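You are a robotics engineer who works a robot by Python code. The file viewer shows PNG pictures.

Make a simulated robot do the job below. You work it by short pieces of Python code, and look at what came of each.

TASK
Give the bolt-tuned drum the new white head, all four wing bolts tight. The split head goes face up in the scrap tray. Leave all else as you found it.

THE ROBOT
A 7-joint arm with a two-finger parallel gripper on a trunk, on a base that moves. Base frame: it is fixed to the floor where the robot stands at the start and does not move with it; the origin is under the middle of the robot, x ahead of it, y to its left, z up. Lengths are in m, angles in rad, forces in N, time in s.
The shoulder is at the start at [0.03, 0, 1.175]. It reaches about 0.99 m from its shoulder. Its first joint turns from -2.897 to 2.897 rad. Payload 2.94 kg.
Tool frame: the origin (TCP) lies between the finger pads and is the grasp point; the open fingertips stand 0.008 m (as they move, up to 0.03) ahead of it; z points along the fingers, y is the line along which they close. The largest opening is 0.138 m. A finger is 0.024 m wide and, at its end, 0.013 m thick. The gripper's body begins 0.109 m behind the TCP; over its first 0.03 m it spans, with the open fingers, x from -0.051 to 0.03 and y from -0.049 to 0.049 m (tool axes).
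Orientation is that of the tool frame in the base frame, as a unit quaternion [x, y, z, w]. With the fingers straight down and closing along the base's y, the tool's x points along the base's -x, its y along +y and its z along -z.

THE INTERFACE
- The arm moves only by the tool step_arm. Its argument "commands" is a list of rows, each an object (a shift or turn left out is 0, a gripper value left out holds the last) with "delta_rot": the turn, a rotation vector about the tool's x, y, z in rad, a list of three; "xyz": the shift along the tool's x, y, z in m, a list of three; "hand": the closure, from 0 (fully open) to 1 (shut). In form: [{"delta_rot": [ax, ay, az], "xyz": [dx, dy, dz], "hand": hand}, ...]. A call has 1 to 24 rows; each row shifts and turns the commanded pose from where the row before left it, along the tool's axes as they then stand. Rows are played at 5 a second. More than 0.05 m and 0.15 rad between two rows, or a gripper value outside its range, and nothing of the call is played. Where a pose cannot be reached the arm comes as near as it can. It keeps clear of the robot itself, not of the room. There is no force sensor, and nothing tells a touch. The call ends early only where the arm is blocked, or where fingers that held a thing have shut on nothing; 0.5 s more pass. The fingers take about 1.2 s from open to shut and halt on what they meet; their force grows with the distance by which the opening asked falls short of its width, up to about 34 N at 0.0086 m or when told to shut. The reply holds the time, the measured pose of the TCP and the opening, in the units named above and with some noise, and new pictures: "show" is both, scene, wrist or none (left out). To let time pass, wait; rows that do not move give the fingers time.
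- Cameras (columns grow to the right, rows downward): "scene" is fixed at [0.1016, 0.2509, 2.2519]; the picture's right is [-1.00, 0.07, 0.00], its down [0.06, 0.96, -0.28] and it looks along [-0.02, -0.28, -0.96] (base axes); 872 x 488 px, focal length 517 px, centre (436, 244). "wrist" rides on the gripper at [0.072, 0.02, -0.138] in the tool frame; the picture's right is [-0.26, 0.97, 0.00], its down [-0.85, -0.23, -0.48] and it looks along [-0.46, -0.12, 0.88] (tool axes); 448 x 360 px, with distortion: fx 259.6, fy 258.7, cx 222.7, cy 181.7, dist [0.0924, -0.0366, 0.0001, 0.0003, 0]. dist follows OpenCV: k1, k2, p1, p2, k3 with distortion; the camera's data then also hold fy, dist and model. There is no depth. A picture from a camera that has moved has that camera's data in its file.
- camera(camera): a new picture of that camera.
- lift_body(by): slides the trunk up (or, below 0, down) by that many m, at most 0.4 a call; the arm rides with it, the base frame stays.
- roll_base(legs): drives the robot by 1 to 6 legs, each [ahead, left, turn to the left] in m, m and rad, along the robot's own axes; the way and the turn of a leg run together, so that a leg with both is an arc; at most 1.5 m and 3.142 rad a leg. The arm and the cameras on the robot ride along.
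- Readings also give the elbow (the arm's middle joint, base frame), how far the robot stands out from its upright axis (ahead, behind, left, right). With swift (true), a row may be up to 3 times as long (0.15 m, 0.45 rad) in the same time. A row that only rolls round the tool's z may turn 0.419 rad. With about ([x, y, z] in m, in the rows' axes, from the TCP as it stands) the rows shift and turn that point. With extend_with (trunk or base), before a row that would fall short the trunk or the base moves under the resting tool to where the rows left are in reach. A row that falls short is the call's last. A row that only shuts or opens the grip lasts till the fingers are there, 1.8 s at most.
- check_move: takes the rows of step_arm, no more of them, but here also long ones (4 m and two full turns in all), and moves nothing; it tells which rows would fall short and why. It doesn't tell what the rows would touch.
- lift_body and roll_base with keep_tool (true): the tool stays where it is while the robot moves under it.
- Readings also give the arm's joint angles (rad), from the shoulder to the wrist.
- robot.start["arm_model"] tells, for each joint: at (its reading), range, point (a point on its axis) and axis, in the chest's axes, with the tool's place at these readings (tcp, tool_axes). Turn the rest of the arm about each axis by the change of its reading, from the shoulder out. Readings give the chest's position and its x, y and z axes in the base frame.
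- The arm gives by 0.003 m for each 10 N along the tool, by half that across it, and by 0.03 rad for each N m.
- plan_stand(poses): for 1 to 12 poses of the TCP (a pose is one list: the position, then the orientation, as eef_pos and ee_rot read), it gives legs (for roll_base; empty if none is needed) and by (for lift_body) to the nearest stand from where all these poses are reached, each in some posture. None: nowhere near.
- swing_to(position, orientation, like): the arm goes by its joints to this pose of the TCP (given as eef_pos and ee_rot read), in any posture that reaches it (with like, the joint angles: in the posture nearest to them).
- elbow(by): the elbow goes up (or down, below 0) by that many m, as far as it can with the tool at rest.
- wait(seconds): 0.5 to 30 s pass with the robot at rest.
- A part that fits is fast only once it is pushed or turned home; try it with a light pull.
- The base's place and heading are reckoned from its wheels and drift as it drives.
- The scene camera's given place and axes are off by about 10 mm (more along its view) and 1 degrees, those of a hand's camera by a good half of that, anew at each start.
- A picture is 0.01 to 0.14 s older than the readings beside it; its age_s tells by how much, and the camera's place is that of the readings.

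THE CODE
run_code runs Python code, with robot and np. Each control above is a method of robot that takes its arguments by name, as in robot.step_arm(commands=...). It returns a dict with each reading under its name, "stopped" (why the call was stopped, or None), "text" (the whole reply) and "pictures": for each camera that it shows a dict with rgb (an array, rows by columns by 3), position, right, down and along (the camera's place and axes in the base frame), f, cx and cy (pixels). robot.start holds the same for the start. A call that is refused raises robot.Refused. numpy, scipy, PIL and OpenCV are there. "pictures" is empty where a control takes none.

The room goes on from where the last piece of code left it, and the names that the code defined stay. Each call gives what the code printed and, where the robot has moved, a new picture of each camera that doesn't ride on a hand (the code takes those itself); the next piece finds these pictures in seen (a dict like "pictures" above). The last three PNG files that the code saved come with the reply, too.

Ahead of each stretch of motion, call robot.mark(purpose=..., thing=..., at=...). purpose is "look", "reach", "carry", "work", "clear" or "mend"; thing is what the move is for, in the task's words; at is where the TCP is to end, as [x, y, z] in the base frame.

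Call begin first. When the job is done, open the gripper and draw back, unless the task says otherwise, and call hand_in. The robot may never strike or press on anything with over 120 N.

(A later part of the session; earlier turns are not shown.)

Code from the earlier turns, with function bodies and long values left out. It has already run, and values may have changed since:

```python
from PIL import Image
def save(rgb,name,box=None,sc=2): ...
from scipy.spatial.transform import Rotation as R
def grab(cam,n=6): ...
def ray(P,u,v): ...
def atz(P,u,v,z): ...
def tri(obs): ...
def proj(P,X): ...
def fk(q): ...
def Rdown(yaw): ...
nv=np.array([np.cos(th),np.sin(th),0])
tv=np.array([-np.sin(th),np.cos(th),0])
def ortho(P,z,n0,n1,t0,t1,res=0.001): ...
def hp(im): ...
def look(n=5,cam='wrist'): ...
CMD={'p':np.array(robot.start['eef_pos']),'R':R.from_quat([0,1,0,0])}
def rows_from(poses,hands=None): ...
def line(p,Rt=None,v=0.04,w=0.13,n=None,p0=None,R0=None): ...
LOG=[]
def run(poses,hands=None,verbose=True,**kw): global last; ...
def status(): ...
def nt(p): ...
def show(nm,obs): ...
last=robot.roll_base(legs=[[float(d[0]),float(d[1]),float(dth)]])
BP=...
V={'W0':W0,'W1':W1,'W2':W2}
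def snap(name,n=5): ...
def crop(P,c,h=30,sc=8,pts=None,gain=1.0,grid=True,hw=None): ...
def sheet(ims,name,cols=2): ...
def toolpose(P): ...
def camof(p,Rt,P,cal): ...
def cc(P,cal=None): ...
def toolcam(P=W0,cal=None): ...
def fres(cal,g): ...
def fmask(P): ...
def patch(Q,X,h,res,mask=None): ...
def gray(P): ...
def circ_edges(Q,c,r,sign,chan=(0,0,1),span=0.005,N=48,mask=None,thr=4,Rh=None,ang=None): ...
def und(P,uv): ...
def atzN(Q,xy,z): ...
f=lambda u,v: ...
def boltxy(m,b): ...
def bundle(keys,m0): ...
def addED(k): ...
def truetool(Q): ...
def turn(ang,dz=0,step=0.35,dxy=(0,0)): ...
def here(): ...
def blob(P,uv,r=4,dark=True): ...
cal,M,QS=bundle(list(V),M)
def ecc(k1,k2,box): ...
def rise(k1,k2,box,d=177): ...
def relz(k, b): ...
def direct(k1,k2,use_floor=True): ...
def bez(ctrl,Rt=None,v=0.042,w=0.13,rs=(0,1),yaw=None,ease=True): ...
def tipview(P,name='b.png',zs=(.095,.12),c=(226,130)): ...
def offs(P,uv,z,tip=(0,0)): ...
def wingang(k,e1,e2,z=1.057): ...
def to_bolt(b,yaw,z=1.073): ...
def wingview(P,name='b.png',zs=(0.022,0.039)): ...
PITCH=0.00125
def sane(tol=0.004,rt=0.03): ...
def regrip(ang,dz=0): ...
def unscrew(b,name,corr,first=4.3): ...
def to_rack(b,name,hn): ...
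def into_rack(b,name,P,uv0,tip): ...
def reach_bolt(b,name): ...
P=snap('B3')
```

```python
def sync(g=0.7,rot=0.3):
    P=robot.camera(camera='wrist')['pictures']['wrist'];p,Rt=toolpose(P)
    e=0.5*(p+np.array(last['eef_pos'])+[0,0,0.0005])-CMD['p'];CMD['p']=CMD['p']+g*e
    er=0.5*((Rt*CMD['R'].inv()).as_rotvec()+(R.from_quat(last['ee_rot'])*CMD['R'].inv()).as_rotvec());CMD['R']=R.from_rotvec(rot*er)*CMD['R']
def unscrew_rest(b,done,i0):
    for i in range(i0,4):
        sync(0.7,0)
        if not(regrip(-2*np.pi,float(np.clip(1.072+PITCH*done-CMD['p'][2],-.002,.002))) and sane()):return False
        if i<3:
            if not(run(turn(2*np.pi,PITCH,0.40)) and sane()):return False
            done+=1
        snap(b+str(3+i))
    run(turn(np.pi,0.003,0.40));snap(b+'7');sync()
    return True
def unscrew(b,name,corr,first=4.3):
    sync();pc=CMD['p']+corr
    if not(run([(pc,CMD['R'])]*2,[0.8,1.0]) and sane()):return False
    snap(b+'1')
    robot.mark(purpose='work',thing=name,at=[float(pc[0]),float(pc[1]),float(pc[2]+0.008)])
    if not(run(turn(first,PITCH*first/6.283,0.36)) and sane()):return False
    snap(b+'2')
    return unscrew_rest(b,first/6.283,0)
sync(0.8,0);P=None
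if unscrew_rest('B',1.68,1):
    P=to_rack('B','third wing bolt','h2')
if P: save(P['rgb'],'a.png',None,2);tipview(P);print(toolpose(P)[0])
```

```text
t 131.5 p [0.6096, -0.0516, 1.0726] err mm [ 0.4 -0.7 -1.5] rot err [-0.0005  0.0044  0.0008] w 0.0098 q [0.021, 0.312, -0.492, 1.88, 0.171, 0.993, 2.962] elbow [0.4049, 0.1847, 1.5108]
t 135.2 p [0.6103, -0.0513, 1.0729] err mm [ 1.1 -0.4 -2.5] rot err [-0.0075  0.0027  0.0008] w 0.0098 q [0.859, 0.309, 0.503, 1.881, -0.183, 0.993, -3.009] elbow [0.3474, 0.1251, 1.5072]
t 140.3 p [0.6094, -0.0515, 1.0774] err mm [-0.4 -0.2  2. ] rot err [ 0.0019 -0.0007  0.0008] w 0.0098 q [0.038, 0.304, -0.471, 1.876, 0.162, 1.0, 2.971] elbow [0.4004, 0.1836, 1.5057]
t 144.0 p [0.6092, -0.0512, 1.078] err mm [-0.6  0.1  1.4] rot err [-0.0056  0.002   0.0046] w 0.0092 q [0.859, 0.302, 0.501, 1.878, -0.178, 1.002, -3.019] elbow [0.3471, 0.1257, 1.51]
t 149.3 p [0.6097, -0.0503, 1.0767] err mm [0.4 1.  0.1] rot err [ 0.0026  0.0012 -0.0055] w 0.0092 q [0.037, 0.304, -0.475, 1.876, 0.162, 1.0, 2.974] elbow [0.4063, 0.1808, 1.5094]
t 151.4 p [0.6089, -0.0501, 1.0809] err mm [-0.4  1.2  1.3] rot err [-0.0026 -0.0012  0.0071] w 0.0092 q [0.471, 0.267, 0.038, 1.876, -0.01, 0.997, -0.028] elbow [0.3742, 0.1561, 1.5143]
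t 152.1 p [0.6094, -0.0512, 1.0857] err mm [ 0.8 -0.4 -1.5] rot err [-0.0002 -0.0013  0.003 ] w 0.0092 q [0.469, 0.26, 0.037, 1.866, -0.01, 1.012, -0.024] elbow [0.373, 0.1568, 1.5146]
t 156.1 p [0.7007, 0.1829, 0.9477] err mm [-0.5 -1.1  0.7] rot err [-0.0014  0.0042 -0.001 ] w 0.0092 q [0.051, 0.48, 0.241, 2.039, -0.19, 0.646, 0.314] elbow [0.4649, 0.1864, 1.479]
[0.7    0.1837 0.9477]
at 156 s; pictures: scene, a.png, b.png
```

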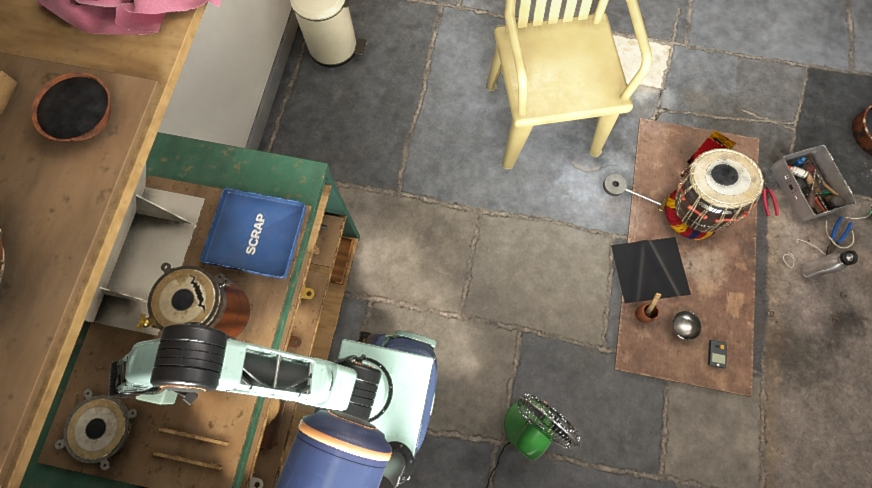

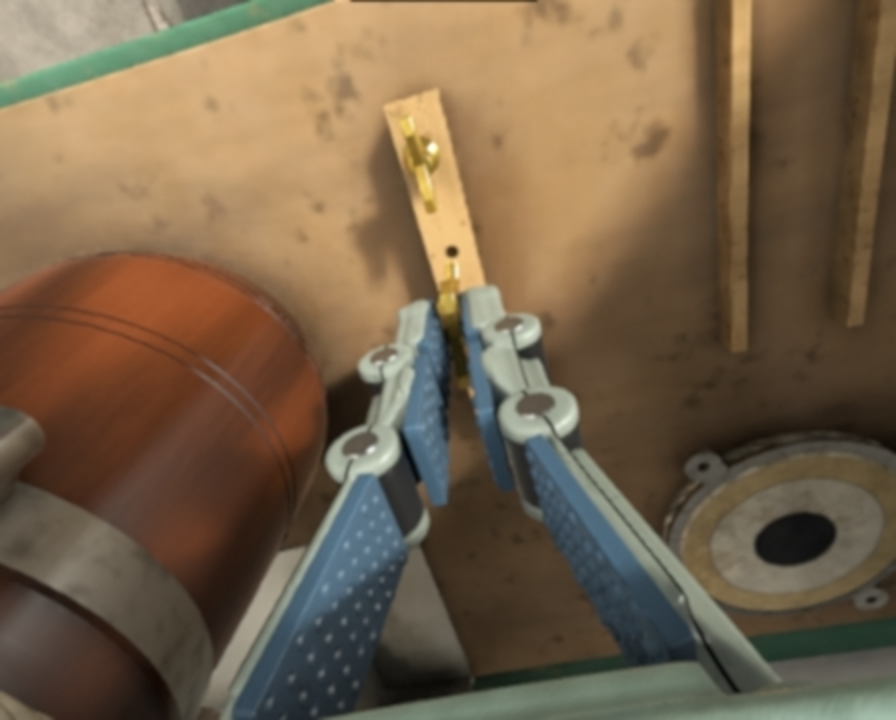

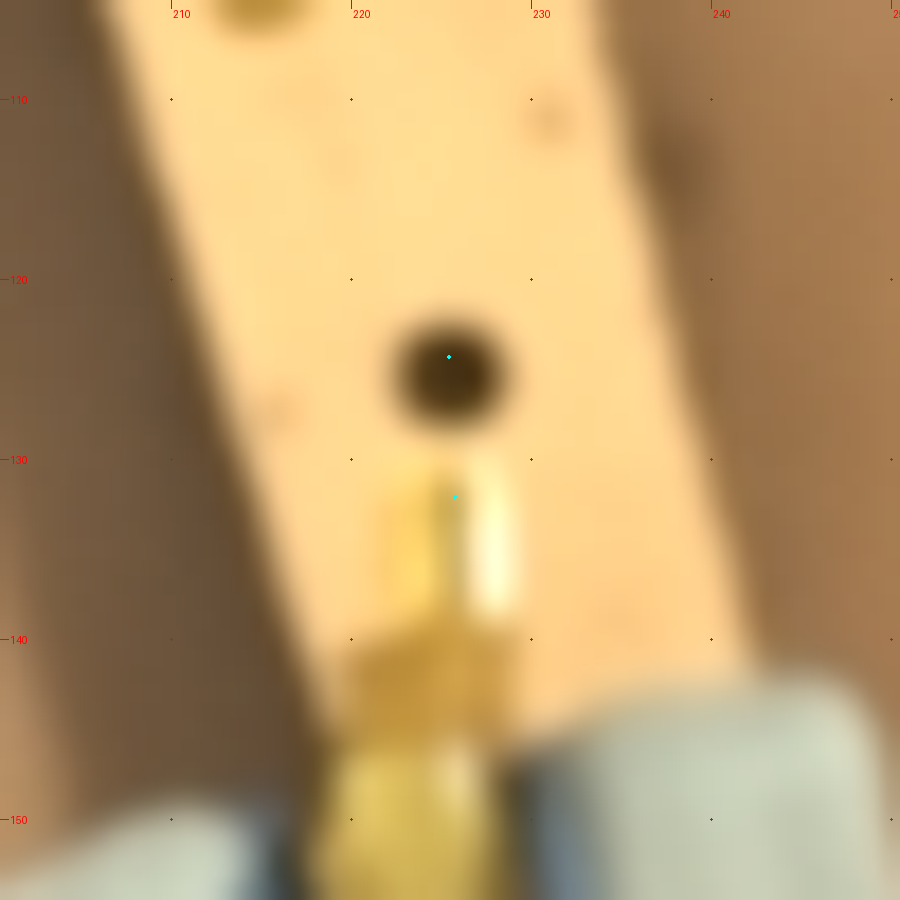

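```python
if into_rack('B','third wing bolt',P,(225.5,125.3),(0,-0.0003)):
    Image.open('b.png').save('c.png');sync()
    reach_bolt('D','fourth wing bolt')
```

```text
(np.float64(225.565225095009), np.float64(125.39356914220907)) [  1.2929  -0.4239 -26.3771]
t 157.1 p [0.7033, 0.1835, 0.9136] err mm [ 0.8 -0.1 -0.4] rot err [-0.0011  0.0062 -0.001 ] w 0.0092 q [0.056, 0.56, 0.246, 2.037, -0.246, 0.578, 0.36] elbow [0.4859, 0.1764, 1.4614]
t 158.2 p [0.7037, 0.1848, 0.8856] err mm [ 1.2  1.2 -0.4] rot err [-0.0042 -0.0014 -0.0049] w 0.0092 q [0.03, 0.62, 0.218, 2.042, -0.269, 0.504, 0.382] elbow [0.5056, 0.1763, 1.447]
[0.7032 0.1848 0.8871]
t 158.9 p [0.7044, 0.1845, 0.8848] err mm [ 1.9  0.9 -1.2] rot err [-0.0045 -0.0034 -0.0029] w 0.0339 q [0.03, 0.621, 0.216, 2.042, -0.269, 0.501, 0.384] elbow [0.507, 0.1758, 1.4452]
every row is in reach
t 162.4 p [0.7816, 0.0449, 1.0708] err mm [ 1.  -0.7 -1.2] rot err [ 0.     0.    -0.001] w 0.0441 q [0.042, 0.531, -0.065, 1.503, 0.038, 1.11, 1.45] elbow [0.4771, 0.1683, 1.4686]
[ 0.19 -0.25 36.05] [0.7808 0.0452 1.0723] [ 0.0007 -0.0011 -0.0018]
4.1 every row is in reach
4.3 every row is in reach
4.5 every row is in reach
at 162 s; pictures: scene, c.png, b.png, a.png
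```

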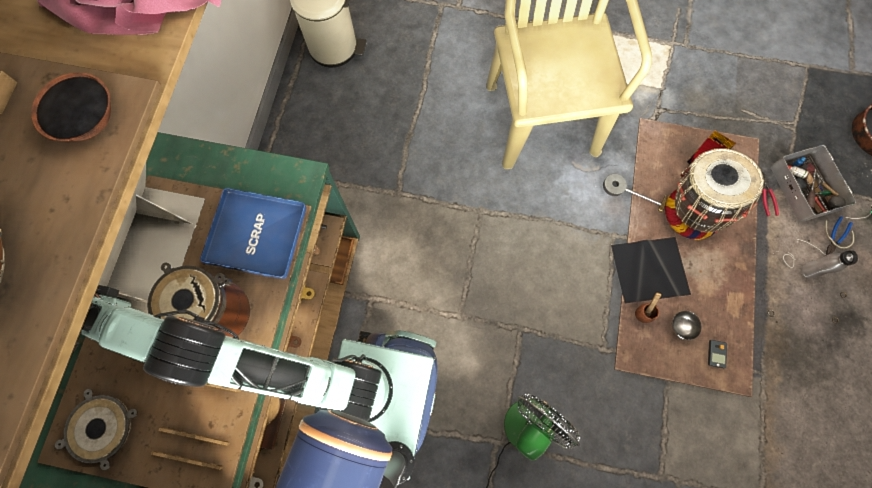

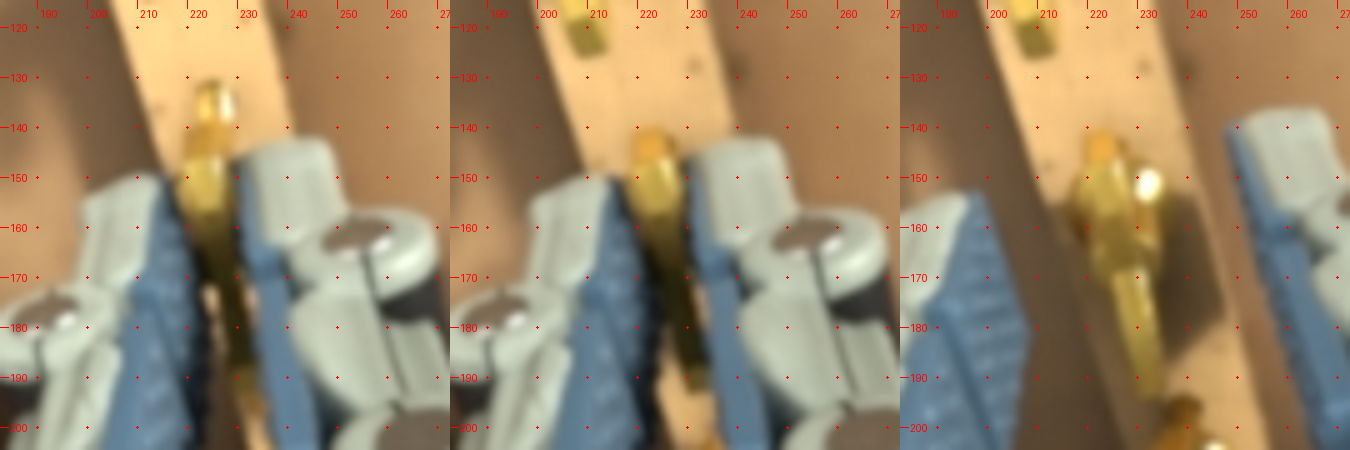

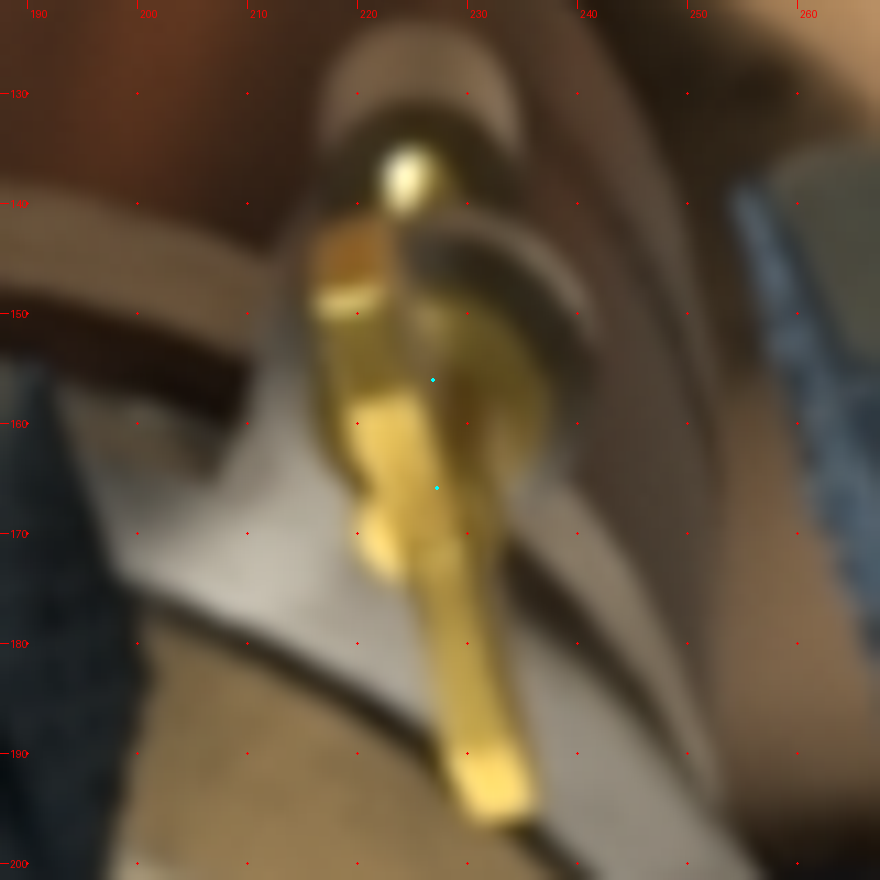

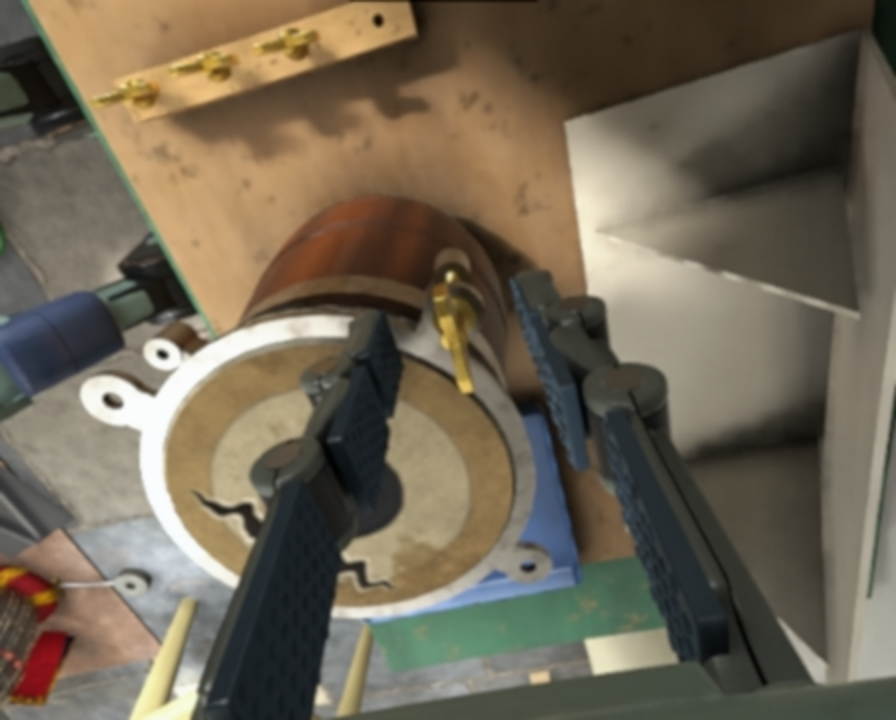

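```python
def circ(c,r,n=60,Rh=None):
    a=np.arange(n)*2*np.pi/n;e=np.stack([np.cos(a),np.sin(a),0*a],1)*r
    return np.array(c)+(e if Rh is None else Rh.apply(e))
def drum_pts():
    return np.vstack([circ(M[:3],0.074),circ([*M[:2],1.028],0.084)]+[circ([*BP[b],1.028],0.0115,12) for b in 'ABCD']+[[[*BP[b],0.99]] for b in 'ABCD'])
P=V['D0'];sheet([crop(P,(165,220),110,5,proj(cc(P),drum_pts()),hw=135,grid=False)],'a.png',1)
```

```text
at 162 s; pictures: a.png
```

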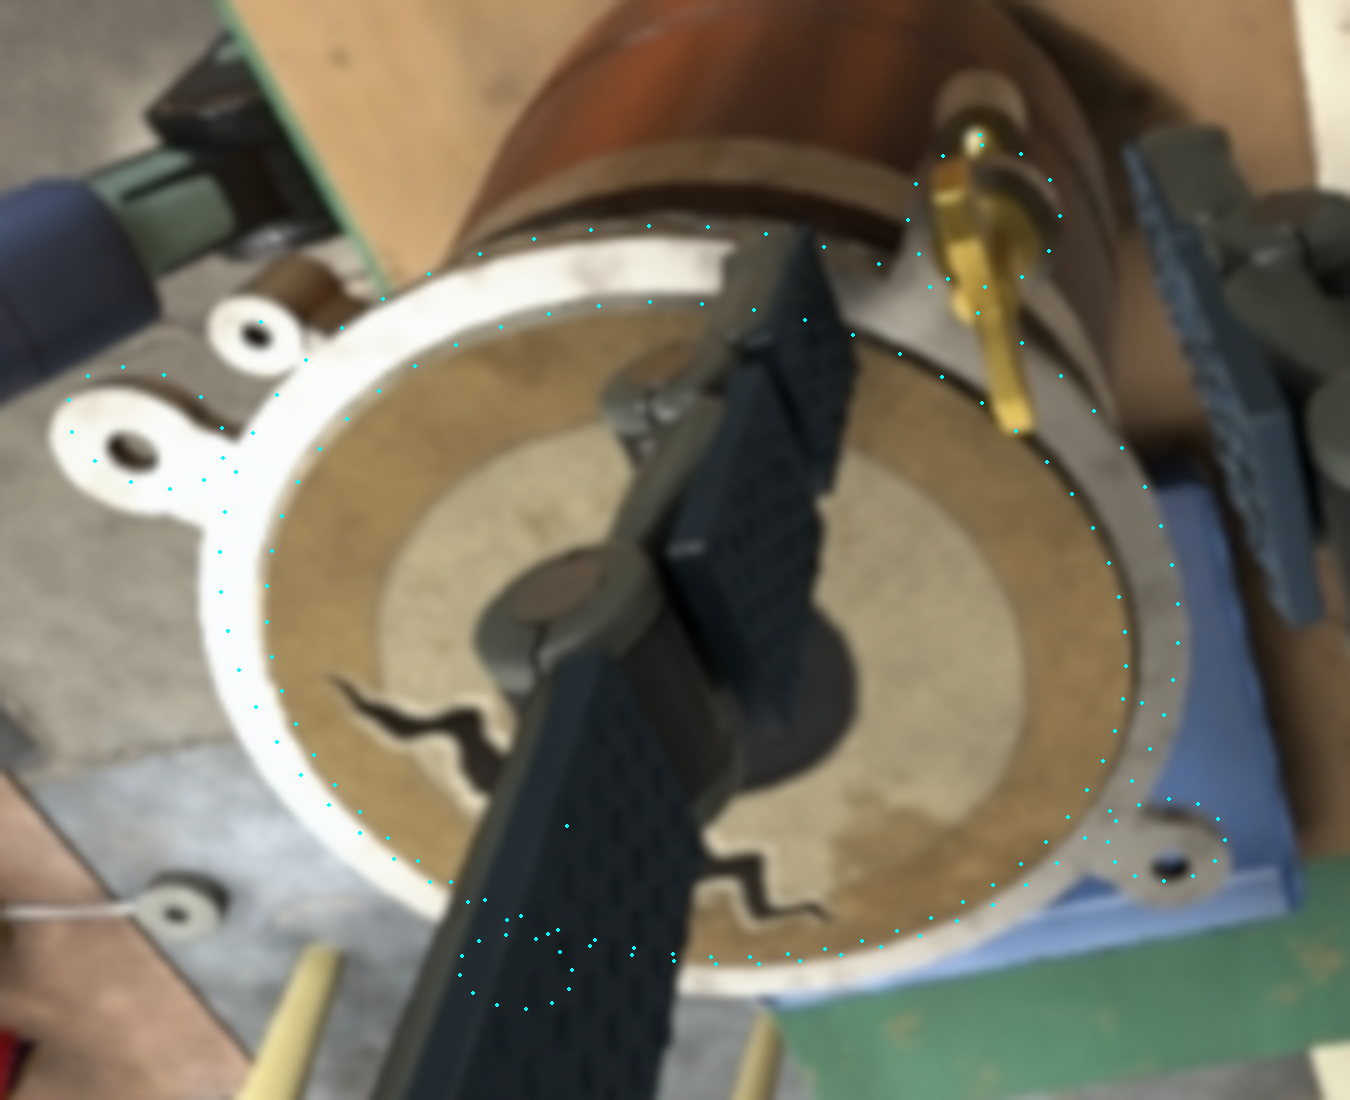

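```python
P=V['W5'];sheet([crop(P,(330,190),110,5,proj(cc(P),drum_pts()),hw=125,grid=False)],'a.png',1)
P=V['B7'];sheet([crop(P,(224,180),180,2,proj(cc(P),drum_pts()),hw=224,grid=False),crop(V['B0'],(224,180),180,2,proj(cc('B0'),drum_pts()),hw=224,grid=False)],'b.png',1)
sheet([crop(V['A8'],(385,235),60,8,gain=1.7,hw=63,grid=False)],'c.png',1)
```

```text
at 162 s; pictures: a.png, b.png, c.png
```

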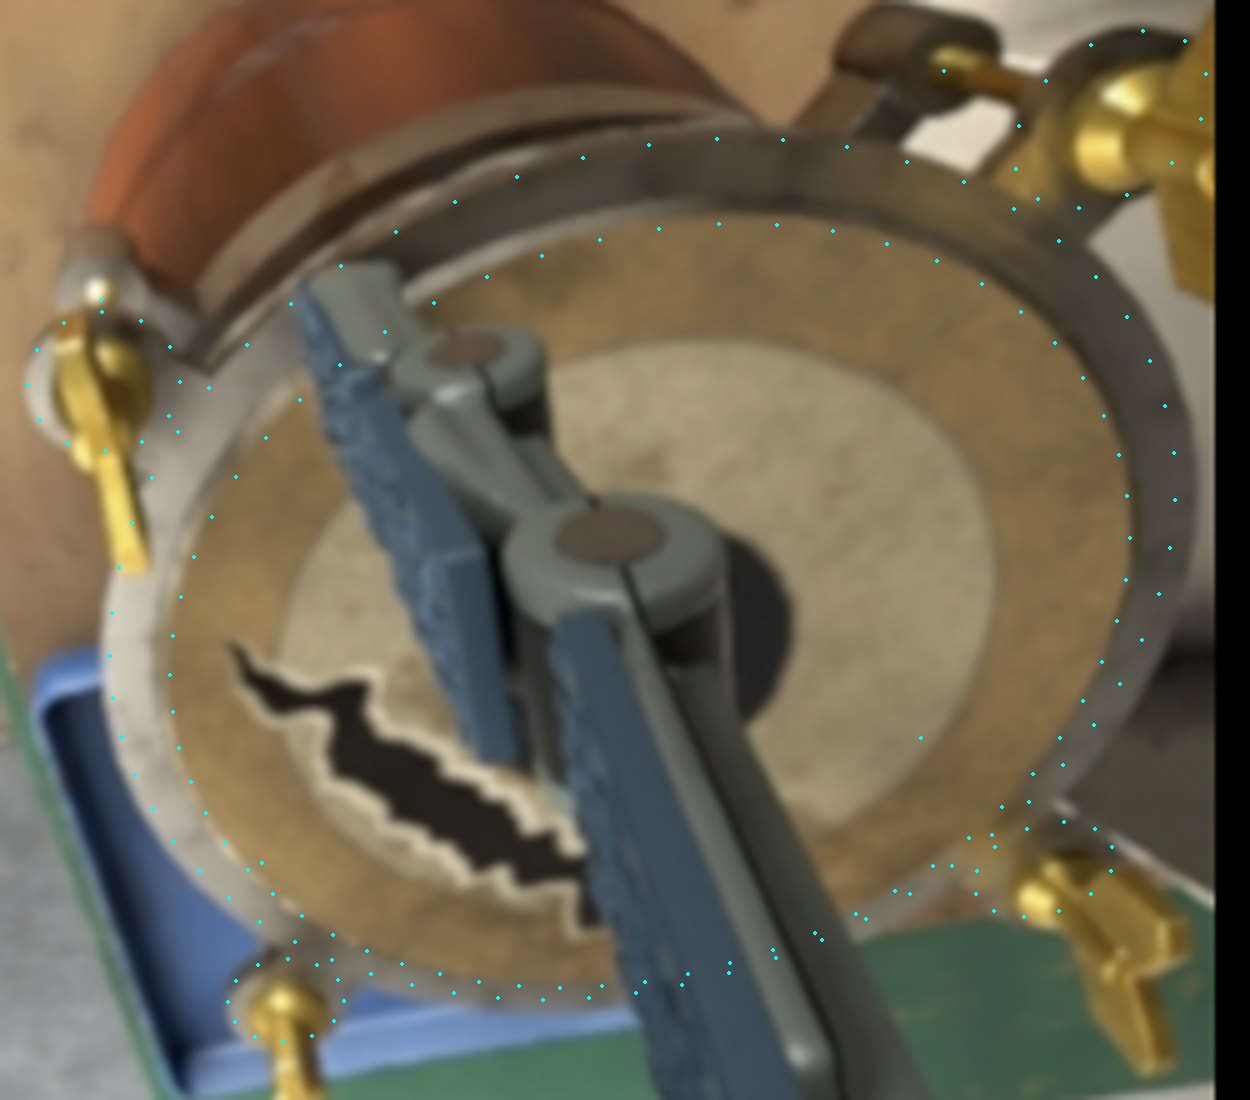

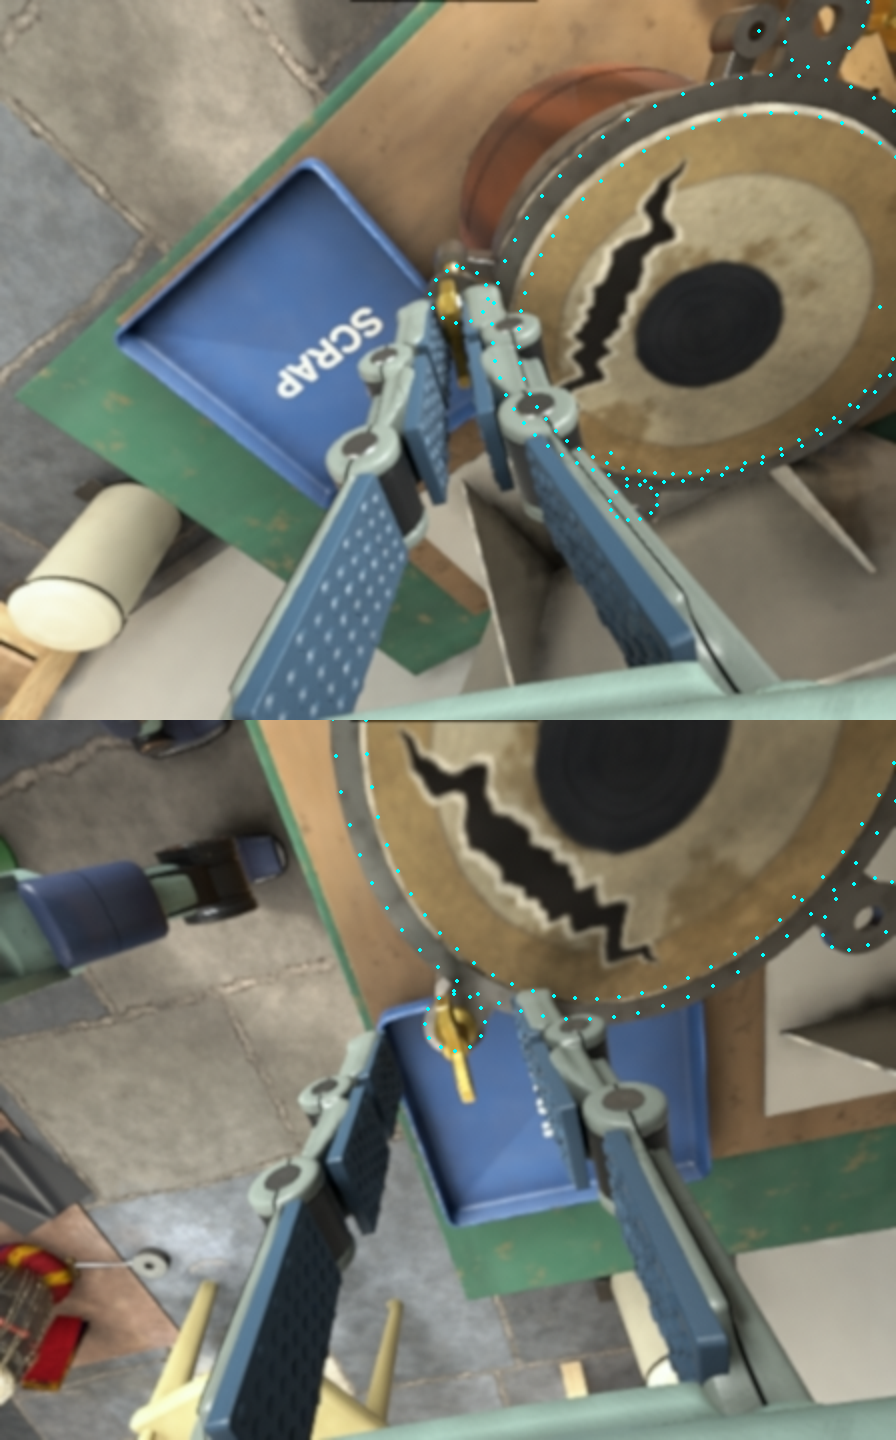

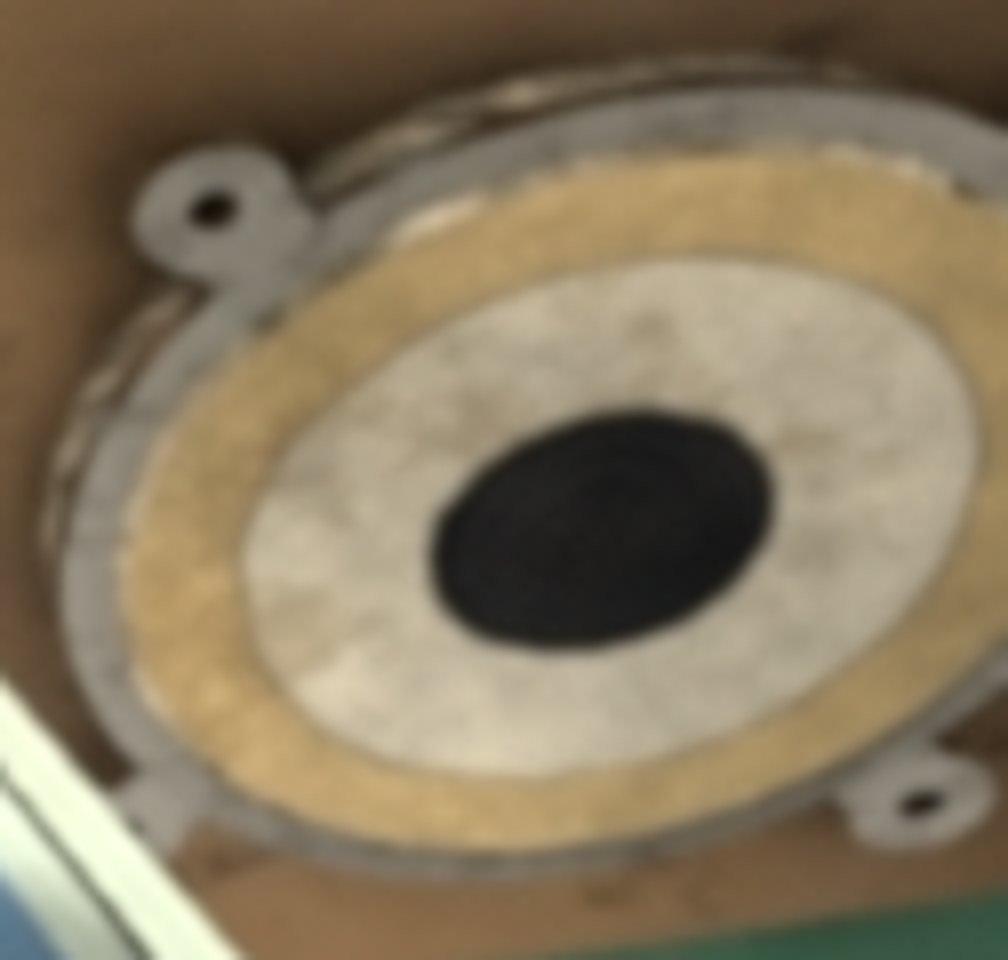

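```python
P=None
if unscrew('D','fourth wing bolt',np.array([-0.0003,0.0,0.0012]),4.5):
    P=to_rack('D','fourth wing bolt','h4')
if P: save(P['rgb'],'a.png',None,2.5);tipview(P);print(toolpose(P)[0])
```

```text
t 163.7 p [0.7801, 0.0452, 1.0713] err mm [-0.6 -0.  -1.8] rot err [-0.0001  0.0002 -0.0006] w 0.0095 q [0.04, 0.529, -0.066, 1.503, 0.038, 1.114, 1.454] elbow [0.4764, 0.1695, 1.4683]
t 166.7 p [0.7807, 0.0434, 1.0731] err mm [-0.  -1.8 -0.9] rot err [-0.004   0.0011 -0.0044] w 0.0097 q [0.667, 0.691, 0.892, 1.497, -0.56, 1.22, -2.623] elbow [0.44, 0.0544, 1.4401]
t 172.4 p [0.7803, 0.0438, 1.0734] err mm [-0.3 -0.2  0.5] rot err [-0.003   0.005   0.0038] w 0.0097 q [-0.318, 0.595, -0.59, 1.494, 0.342, 1.159, 3.016] elbow [0.5021, 0.229, 1.4558]
t 176.2 p [0.7807, 0.0441, 1.0742] err mm [0.1 0.1 0.1] rot err [-0.0059  0.0016 -0.002 ] w 0.0097 q [0.552, 0.616, 0.693, 1.501, -0.419, 1.175, -2.719] elbow [0.4481, 0.0858, 1.451]
t 181.3 p [0.7805, 0.0442, 1.0746] err mm [ 0.2 -0.1  0.5] rot err [-0.0016  0.0026 -0.0064] w 0.0093 q [-0.326, 0.595, -0.604, 1.497, 0.353, 1.161, 3.016] elbow [0.5039, 0.2333, 1.4544]
t 185.0 p [0.7793, 0.0448, 1.0756] err mm [-1.   0.5  0.2] rot err [ 0.0004  0.0021 -0.0001] w 0.0093 q [0.546, 0.616, 0.682, 1.494, -0.408, 1.18, -2.731] elbow [0.4456, 0.0868, 1.4529]
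t 190.1 p [0.7814, 0.0454, 1.0764] err mm [1.  0.7 1. ] rot err [ 0.0018 -0.0003 -0.0001] w 0.0093 q [-0.332, 0.597, -0.618, 1.494, 0.363, 1.168, 3.002] elbow [0.5053, 0.2315, 1.4557]
t 193.7 p [0.7806, 0.0448, 1.0788] err mm [0.2 0.1 2.2] rot err [-0.0011  0.0045 -0.002 ] w 0.0093 q [0.552, 0.618, 0.695, 1.491, -0.415, 1.185, -2.723] elbow [0.4479, 0.0877, 1.4535]
t 199.1 p [0.7812, 0.0449, 1.0761] err mm [ 0.6  0.5 -0.5] rot err [-0.0016  0.0026 -0.0025] w 0.0093 q [-0.333, 0.597, -0.616, 1.496, 0.358, 1.164, 3.011] elbow [0.5018, 0.2326, 1.4604]
t 201.3 p [0.781, 0.0461, 1.0806] err mm [0.4 1.7 1. ] rot err [-0.0011  0.0045 -0.0025] w 0.0093 q [0.103, 0.525, 0.028, 1.484, -0.019, 1.138, 0.14] elbow [0.473, 0.1616, 1.4696]
t 201.9 p [0.7808, 0.0452, 1.0858] err mm [-0.2 -0.5 -0.8] rot err [-0.0011  0.0013  0.0008] w 0.0093 q [0.105, 0.52, 0.028, 1.475, -0.017, 1.15, 0.136] elbow [0.4707, 0.1641, 1.4732]
t 204.7 p [0.7972, 0.1563, 0.9483] err mm [-0.4 -0.2  1.3] rot err [ 0.0025  0.0037 -0.0029] w 0.0093 q [-0.054, 0.674, 0.089, 1.662, -0.077, 0.813, 0.175] elbow [0.5224, 0.1854, 1.4369]
[0.7969 0.1551 0.9479]
at 205 s; pictures: scene, a.png, b.png
```

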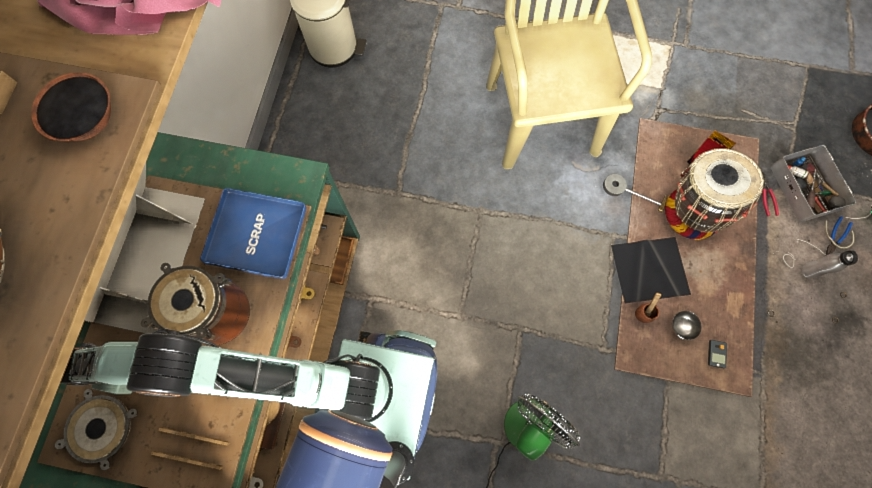

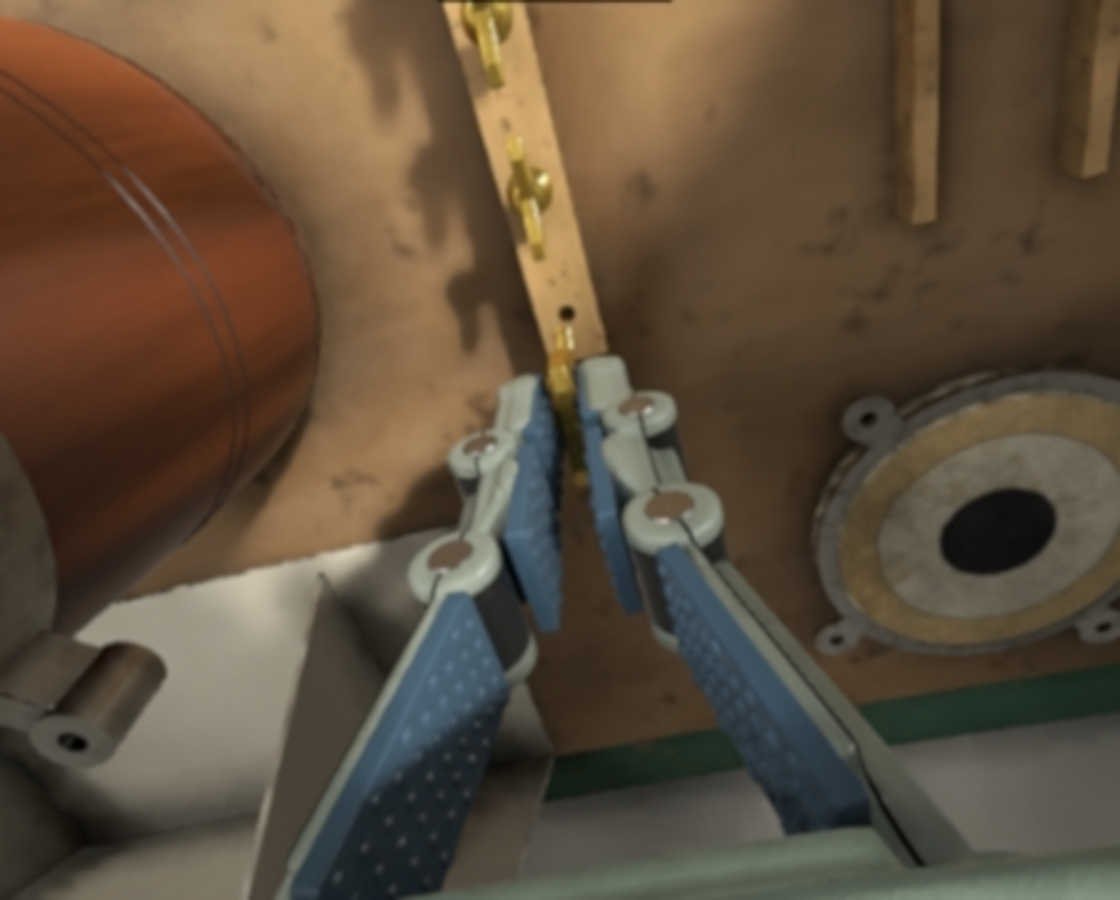

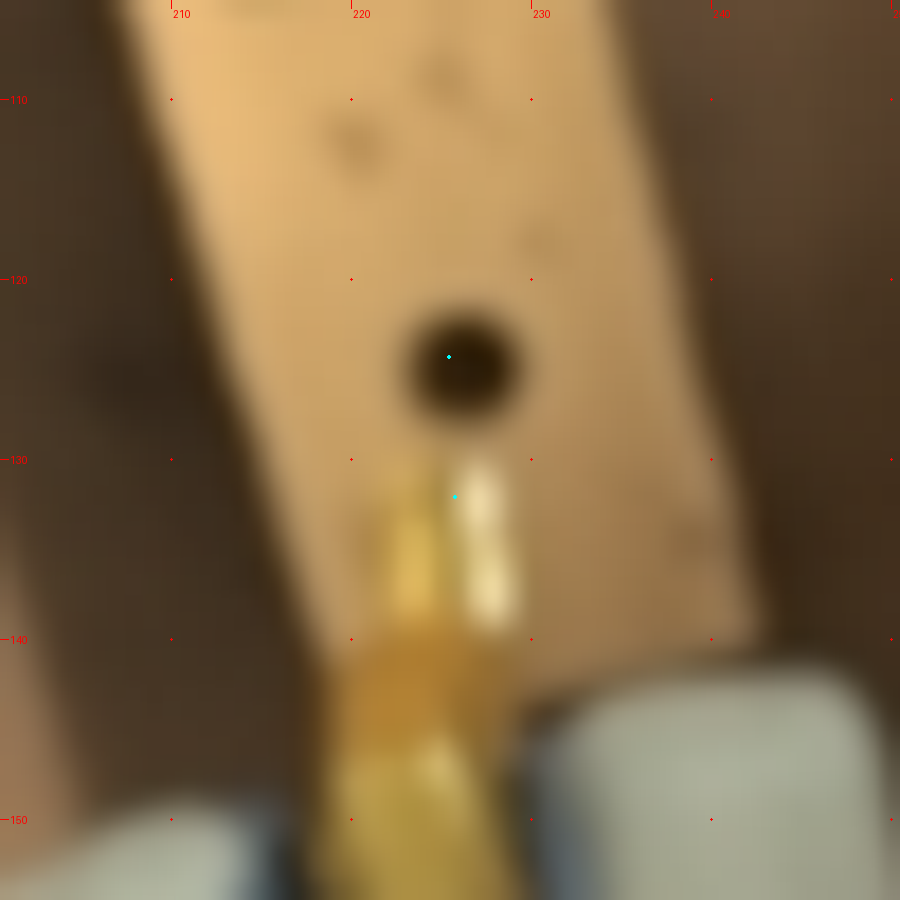

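```python
into_rack('D','fourth wing bolt',P,(226.2,125),(0,-0.0006));sync()
save(np.clip(V['D11']['rgb']*1.3,0,255),'a.png',None,2.5)
sheet([Image.fromarray(np.clip(ortho(cc(k),0.81,0.78,1.02,0.42,0.66,0.0005)*1.6,0,255).astype(np.uint8)) for k in('W21','A8','B8','D8','D11','B11')],'c.png',3)
```

```text
(np.float64(226.38645772491827), np.float64(124.99492539369581)) [  1.5629   0.7993 -26.5624]
t 205.8 p [0.799, 0.1557, 0.913] err mm [-0.2 -1.6 -1. ] rot err [ 0.0003  0.002  -0.001 ] w 0.0093 q [-0.063, 0.733, 0.084, 1.663, -0.082, 0.747, 0.18] elbow [0.5394, 0.19, 1.4223]
t 206.7 p [0.7996, 0.157, 0.8853] err mm [ 0.4 -0.3 -0.7] rot err [ 0.0003  0.002  -0.001 ] w 0.0093 q [-0.07, 0.789, 0.077, 1.662, -0.087, 0.695, 0.187] elbow [0.551, 0.1833, 1.4046]
[0.7989 0.156  0.8884]
t 207.4 p [0.8001, 0.1568, 0.8862] err mm [ 0.9 -0.5  0.2] rot err [ 0.0003  0.002  -0.001 ] w 0.034 q [-0.07, 0.789, 0.077, 1.662, -0.086, 0.695, 0.187] elbow [0.5519, 0.1827, 1.4038]
at 207 s; pictures: scene, b.png, a.png, c.png
```

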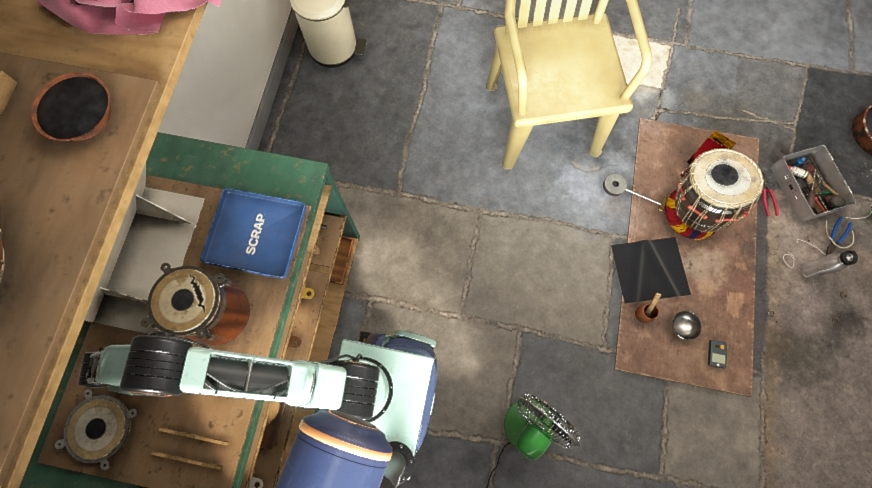

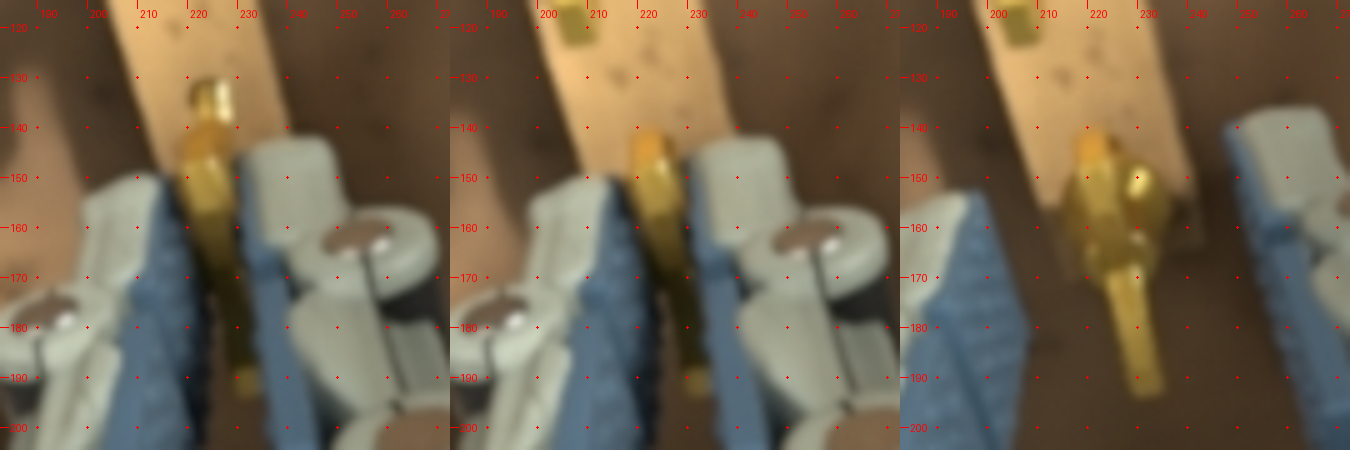

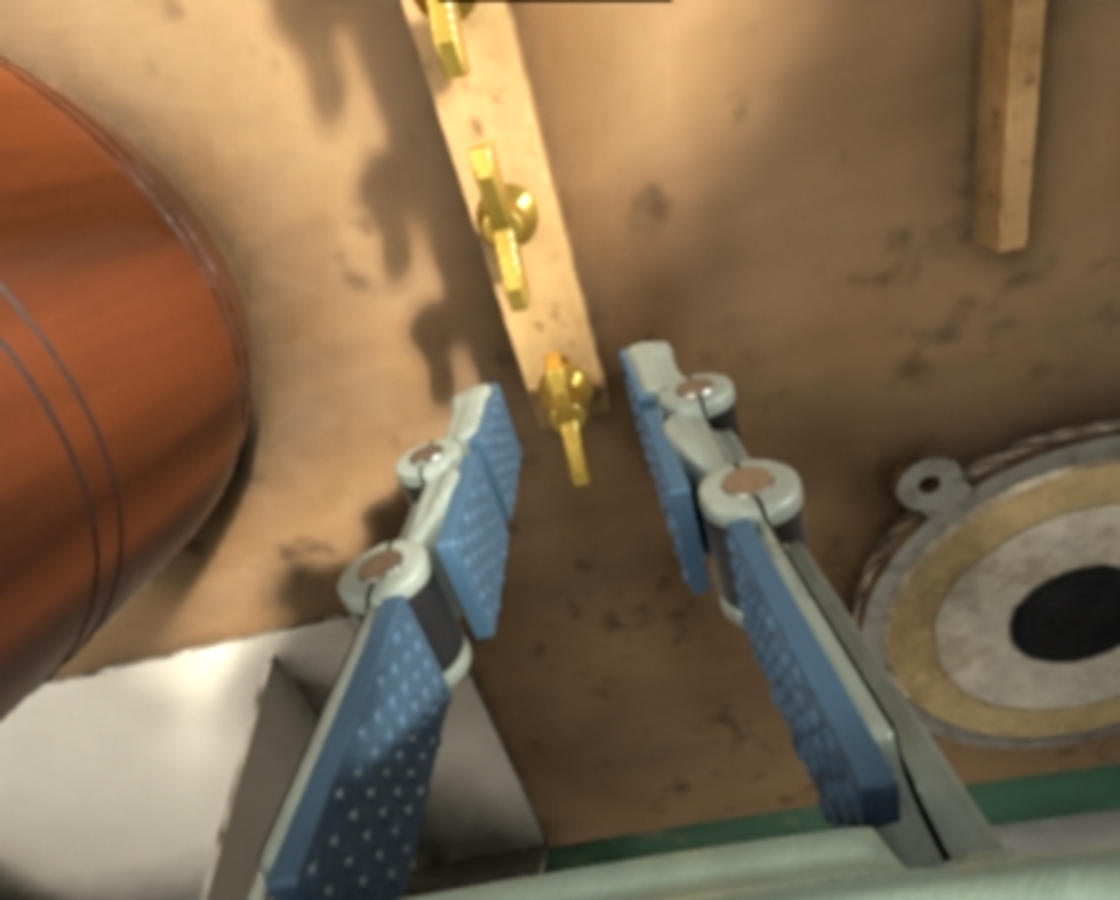

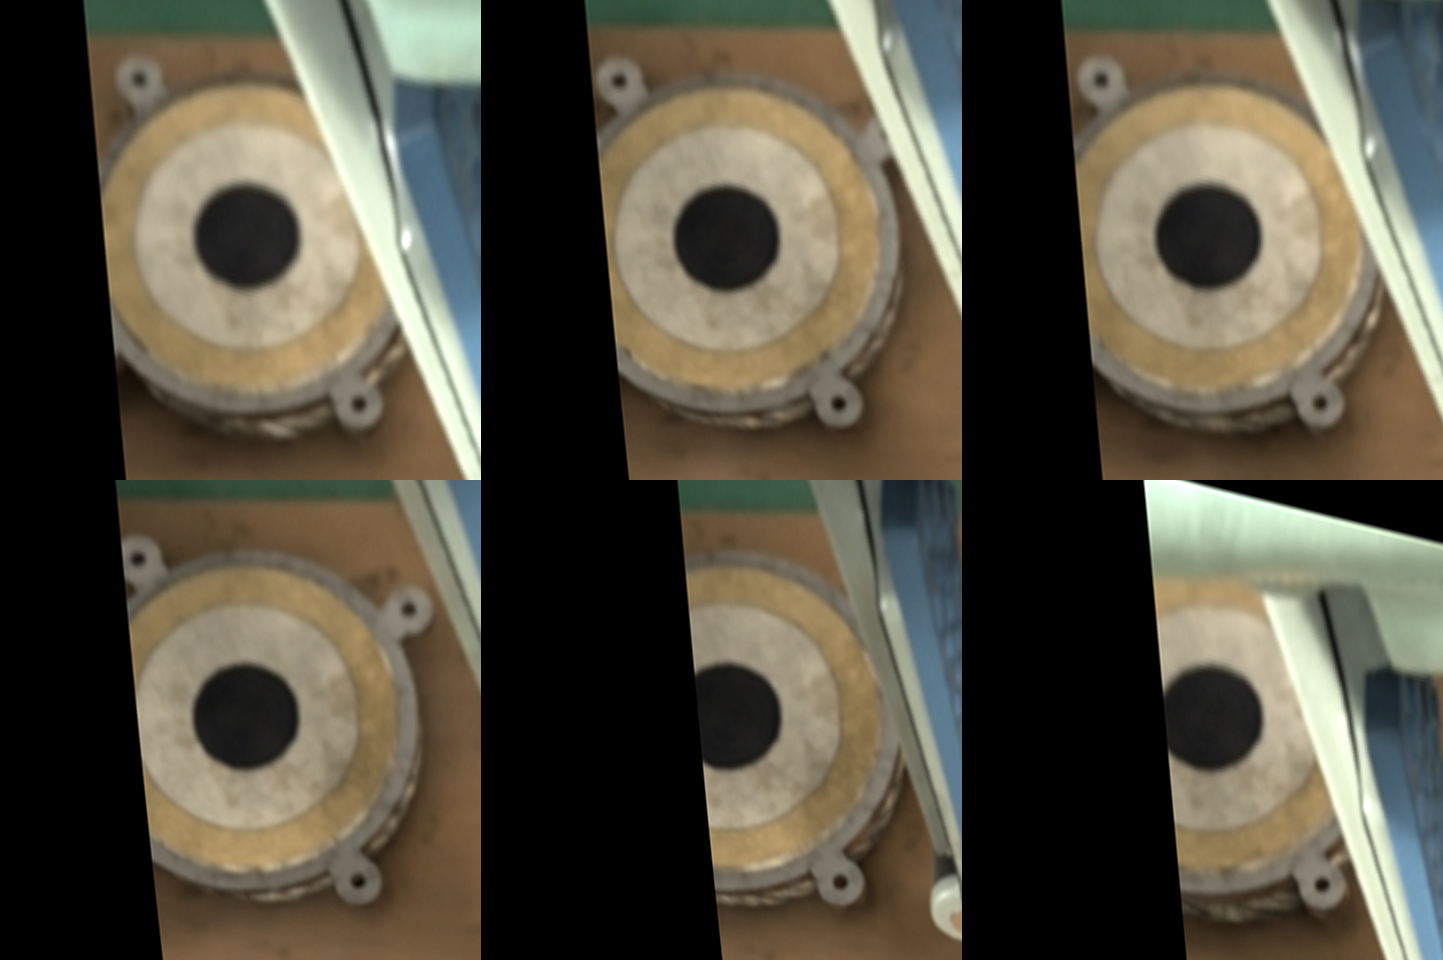

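```python
def W_(n,t,z): return n*nv+t*tv+np.array([0,0,z])
ks=['W7','W10','W20','W21','A8','A11','B8','B11','D8','D11']
def tri_blob(X,ks,r=4):
    obs=[]
    for k in ks:
        Q=cc(k);uv=proj(Q,X)[0]
        if not(6<uv[0]<441 and 6<uv[1]<353) or fmask(V[k])[int(uv[1]),int(uv[0])]==0: continue
        obs.append((Q,*blob(V[k],uv,r)))
    p,e=tri(obs);return p,np.round(np.array(e)*1e3,1)
E1,e=tri_blob(W_(0.8185,0.481,0.809),ks);print('ear1',E1,nt(E1),e)
for uv in((650,203),(912,365),(308,553)):
    X=atz(cc('D11'),*f(*uv),0.786);p,e=tri_blob(X,ks+['W8','W4','W5'],8);print('stain',nt(p),e)
# board height by photo-consistency
for (n0,n1,t0,t1),pair in(((0.74,0.80,0.44,0.56),('D11','W8')),((0.74,0.80,0.44,0.56),('D11','W21')),((0.74,0.80,0.44,0.56),('D8','W10')),((0.53,0.62,0.40,0.49),('W21','W8'))):
    sc=[]
    zs=np.arange(0.774,0.80,0.001)
    for z in zs:
        a,b=[hp(ortho(cc(k),z,n0,n1,t0,t1)) for k in pair];sc.append(np.corrcoef(a.ravel(),b.ravel())[0,1])
    print(pair,zs[np.argmax(sc)],max(sc))
print('rail end',nt(tri([(cc('D11'),*f(1011,250)),(cc('W21'),*f(925,521)),(cc('W8'),*f(108,330)),(cc('D8'),*f(925,223))])[0]))
NC=W_(0.9005,0.5365,0.811)
def head_pts(c): return np.vstack([circ(c,0.0755),circ(c+[0,0,-0.003],0.086),circ(c+[0,0,-0.009],0.086),circ(c+[0,0,-0.019],0.086)])
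sheet([crop(V['B11'],(400,245),45,12,proj(cc('B11'),head_pts(NC)),gain=2,hw=48,grid=False)],'a.png',1)
sheet([crop(V['W1'],(315,35),35,9,proj(QS['W1'],head_pts(M[:3])),gain=1.2,hw=75,grid=False),crop(V['W10'],(175,190),45,7,proj(QS['W10'],head_pts(M[:3])),gain=1.2,hw=95,grid=False)],'b.png',1)
```

```text
ear1 [0.9177 0.2464 0.8091] [0.8192 0.4814 0.8091] [0.9 0.6 1.2 0.3 0.8 0.3 0.9 0.6 0.8]
stain [0.7017 0.4024 0.8001] [10.2  4.6 17.3  7.3  8.2  5.8  6.6  8.1]
stain [0.7799 0.4848 0.7911] [0.8 0.6 1.3 0.2 0.2 0.8 0.3 0.6 0.3 0.6 0.4]
stain [0.786  0.2346 0.8151] [ 4.3 11.9  4.8  4.4]
('D11', 'W8') 0.788 0.11530962880899222
('D11', 'W21') 0.774 0.17904220726919906
('D8', 'W10') 0.775 0.014676941838172359
('W21', 'W8') 0.79 0.5044103296393752
rail end [0.7375 0.5071 0.8071]
at 207 s; pictures: a.png, b.png
```

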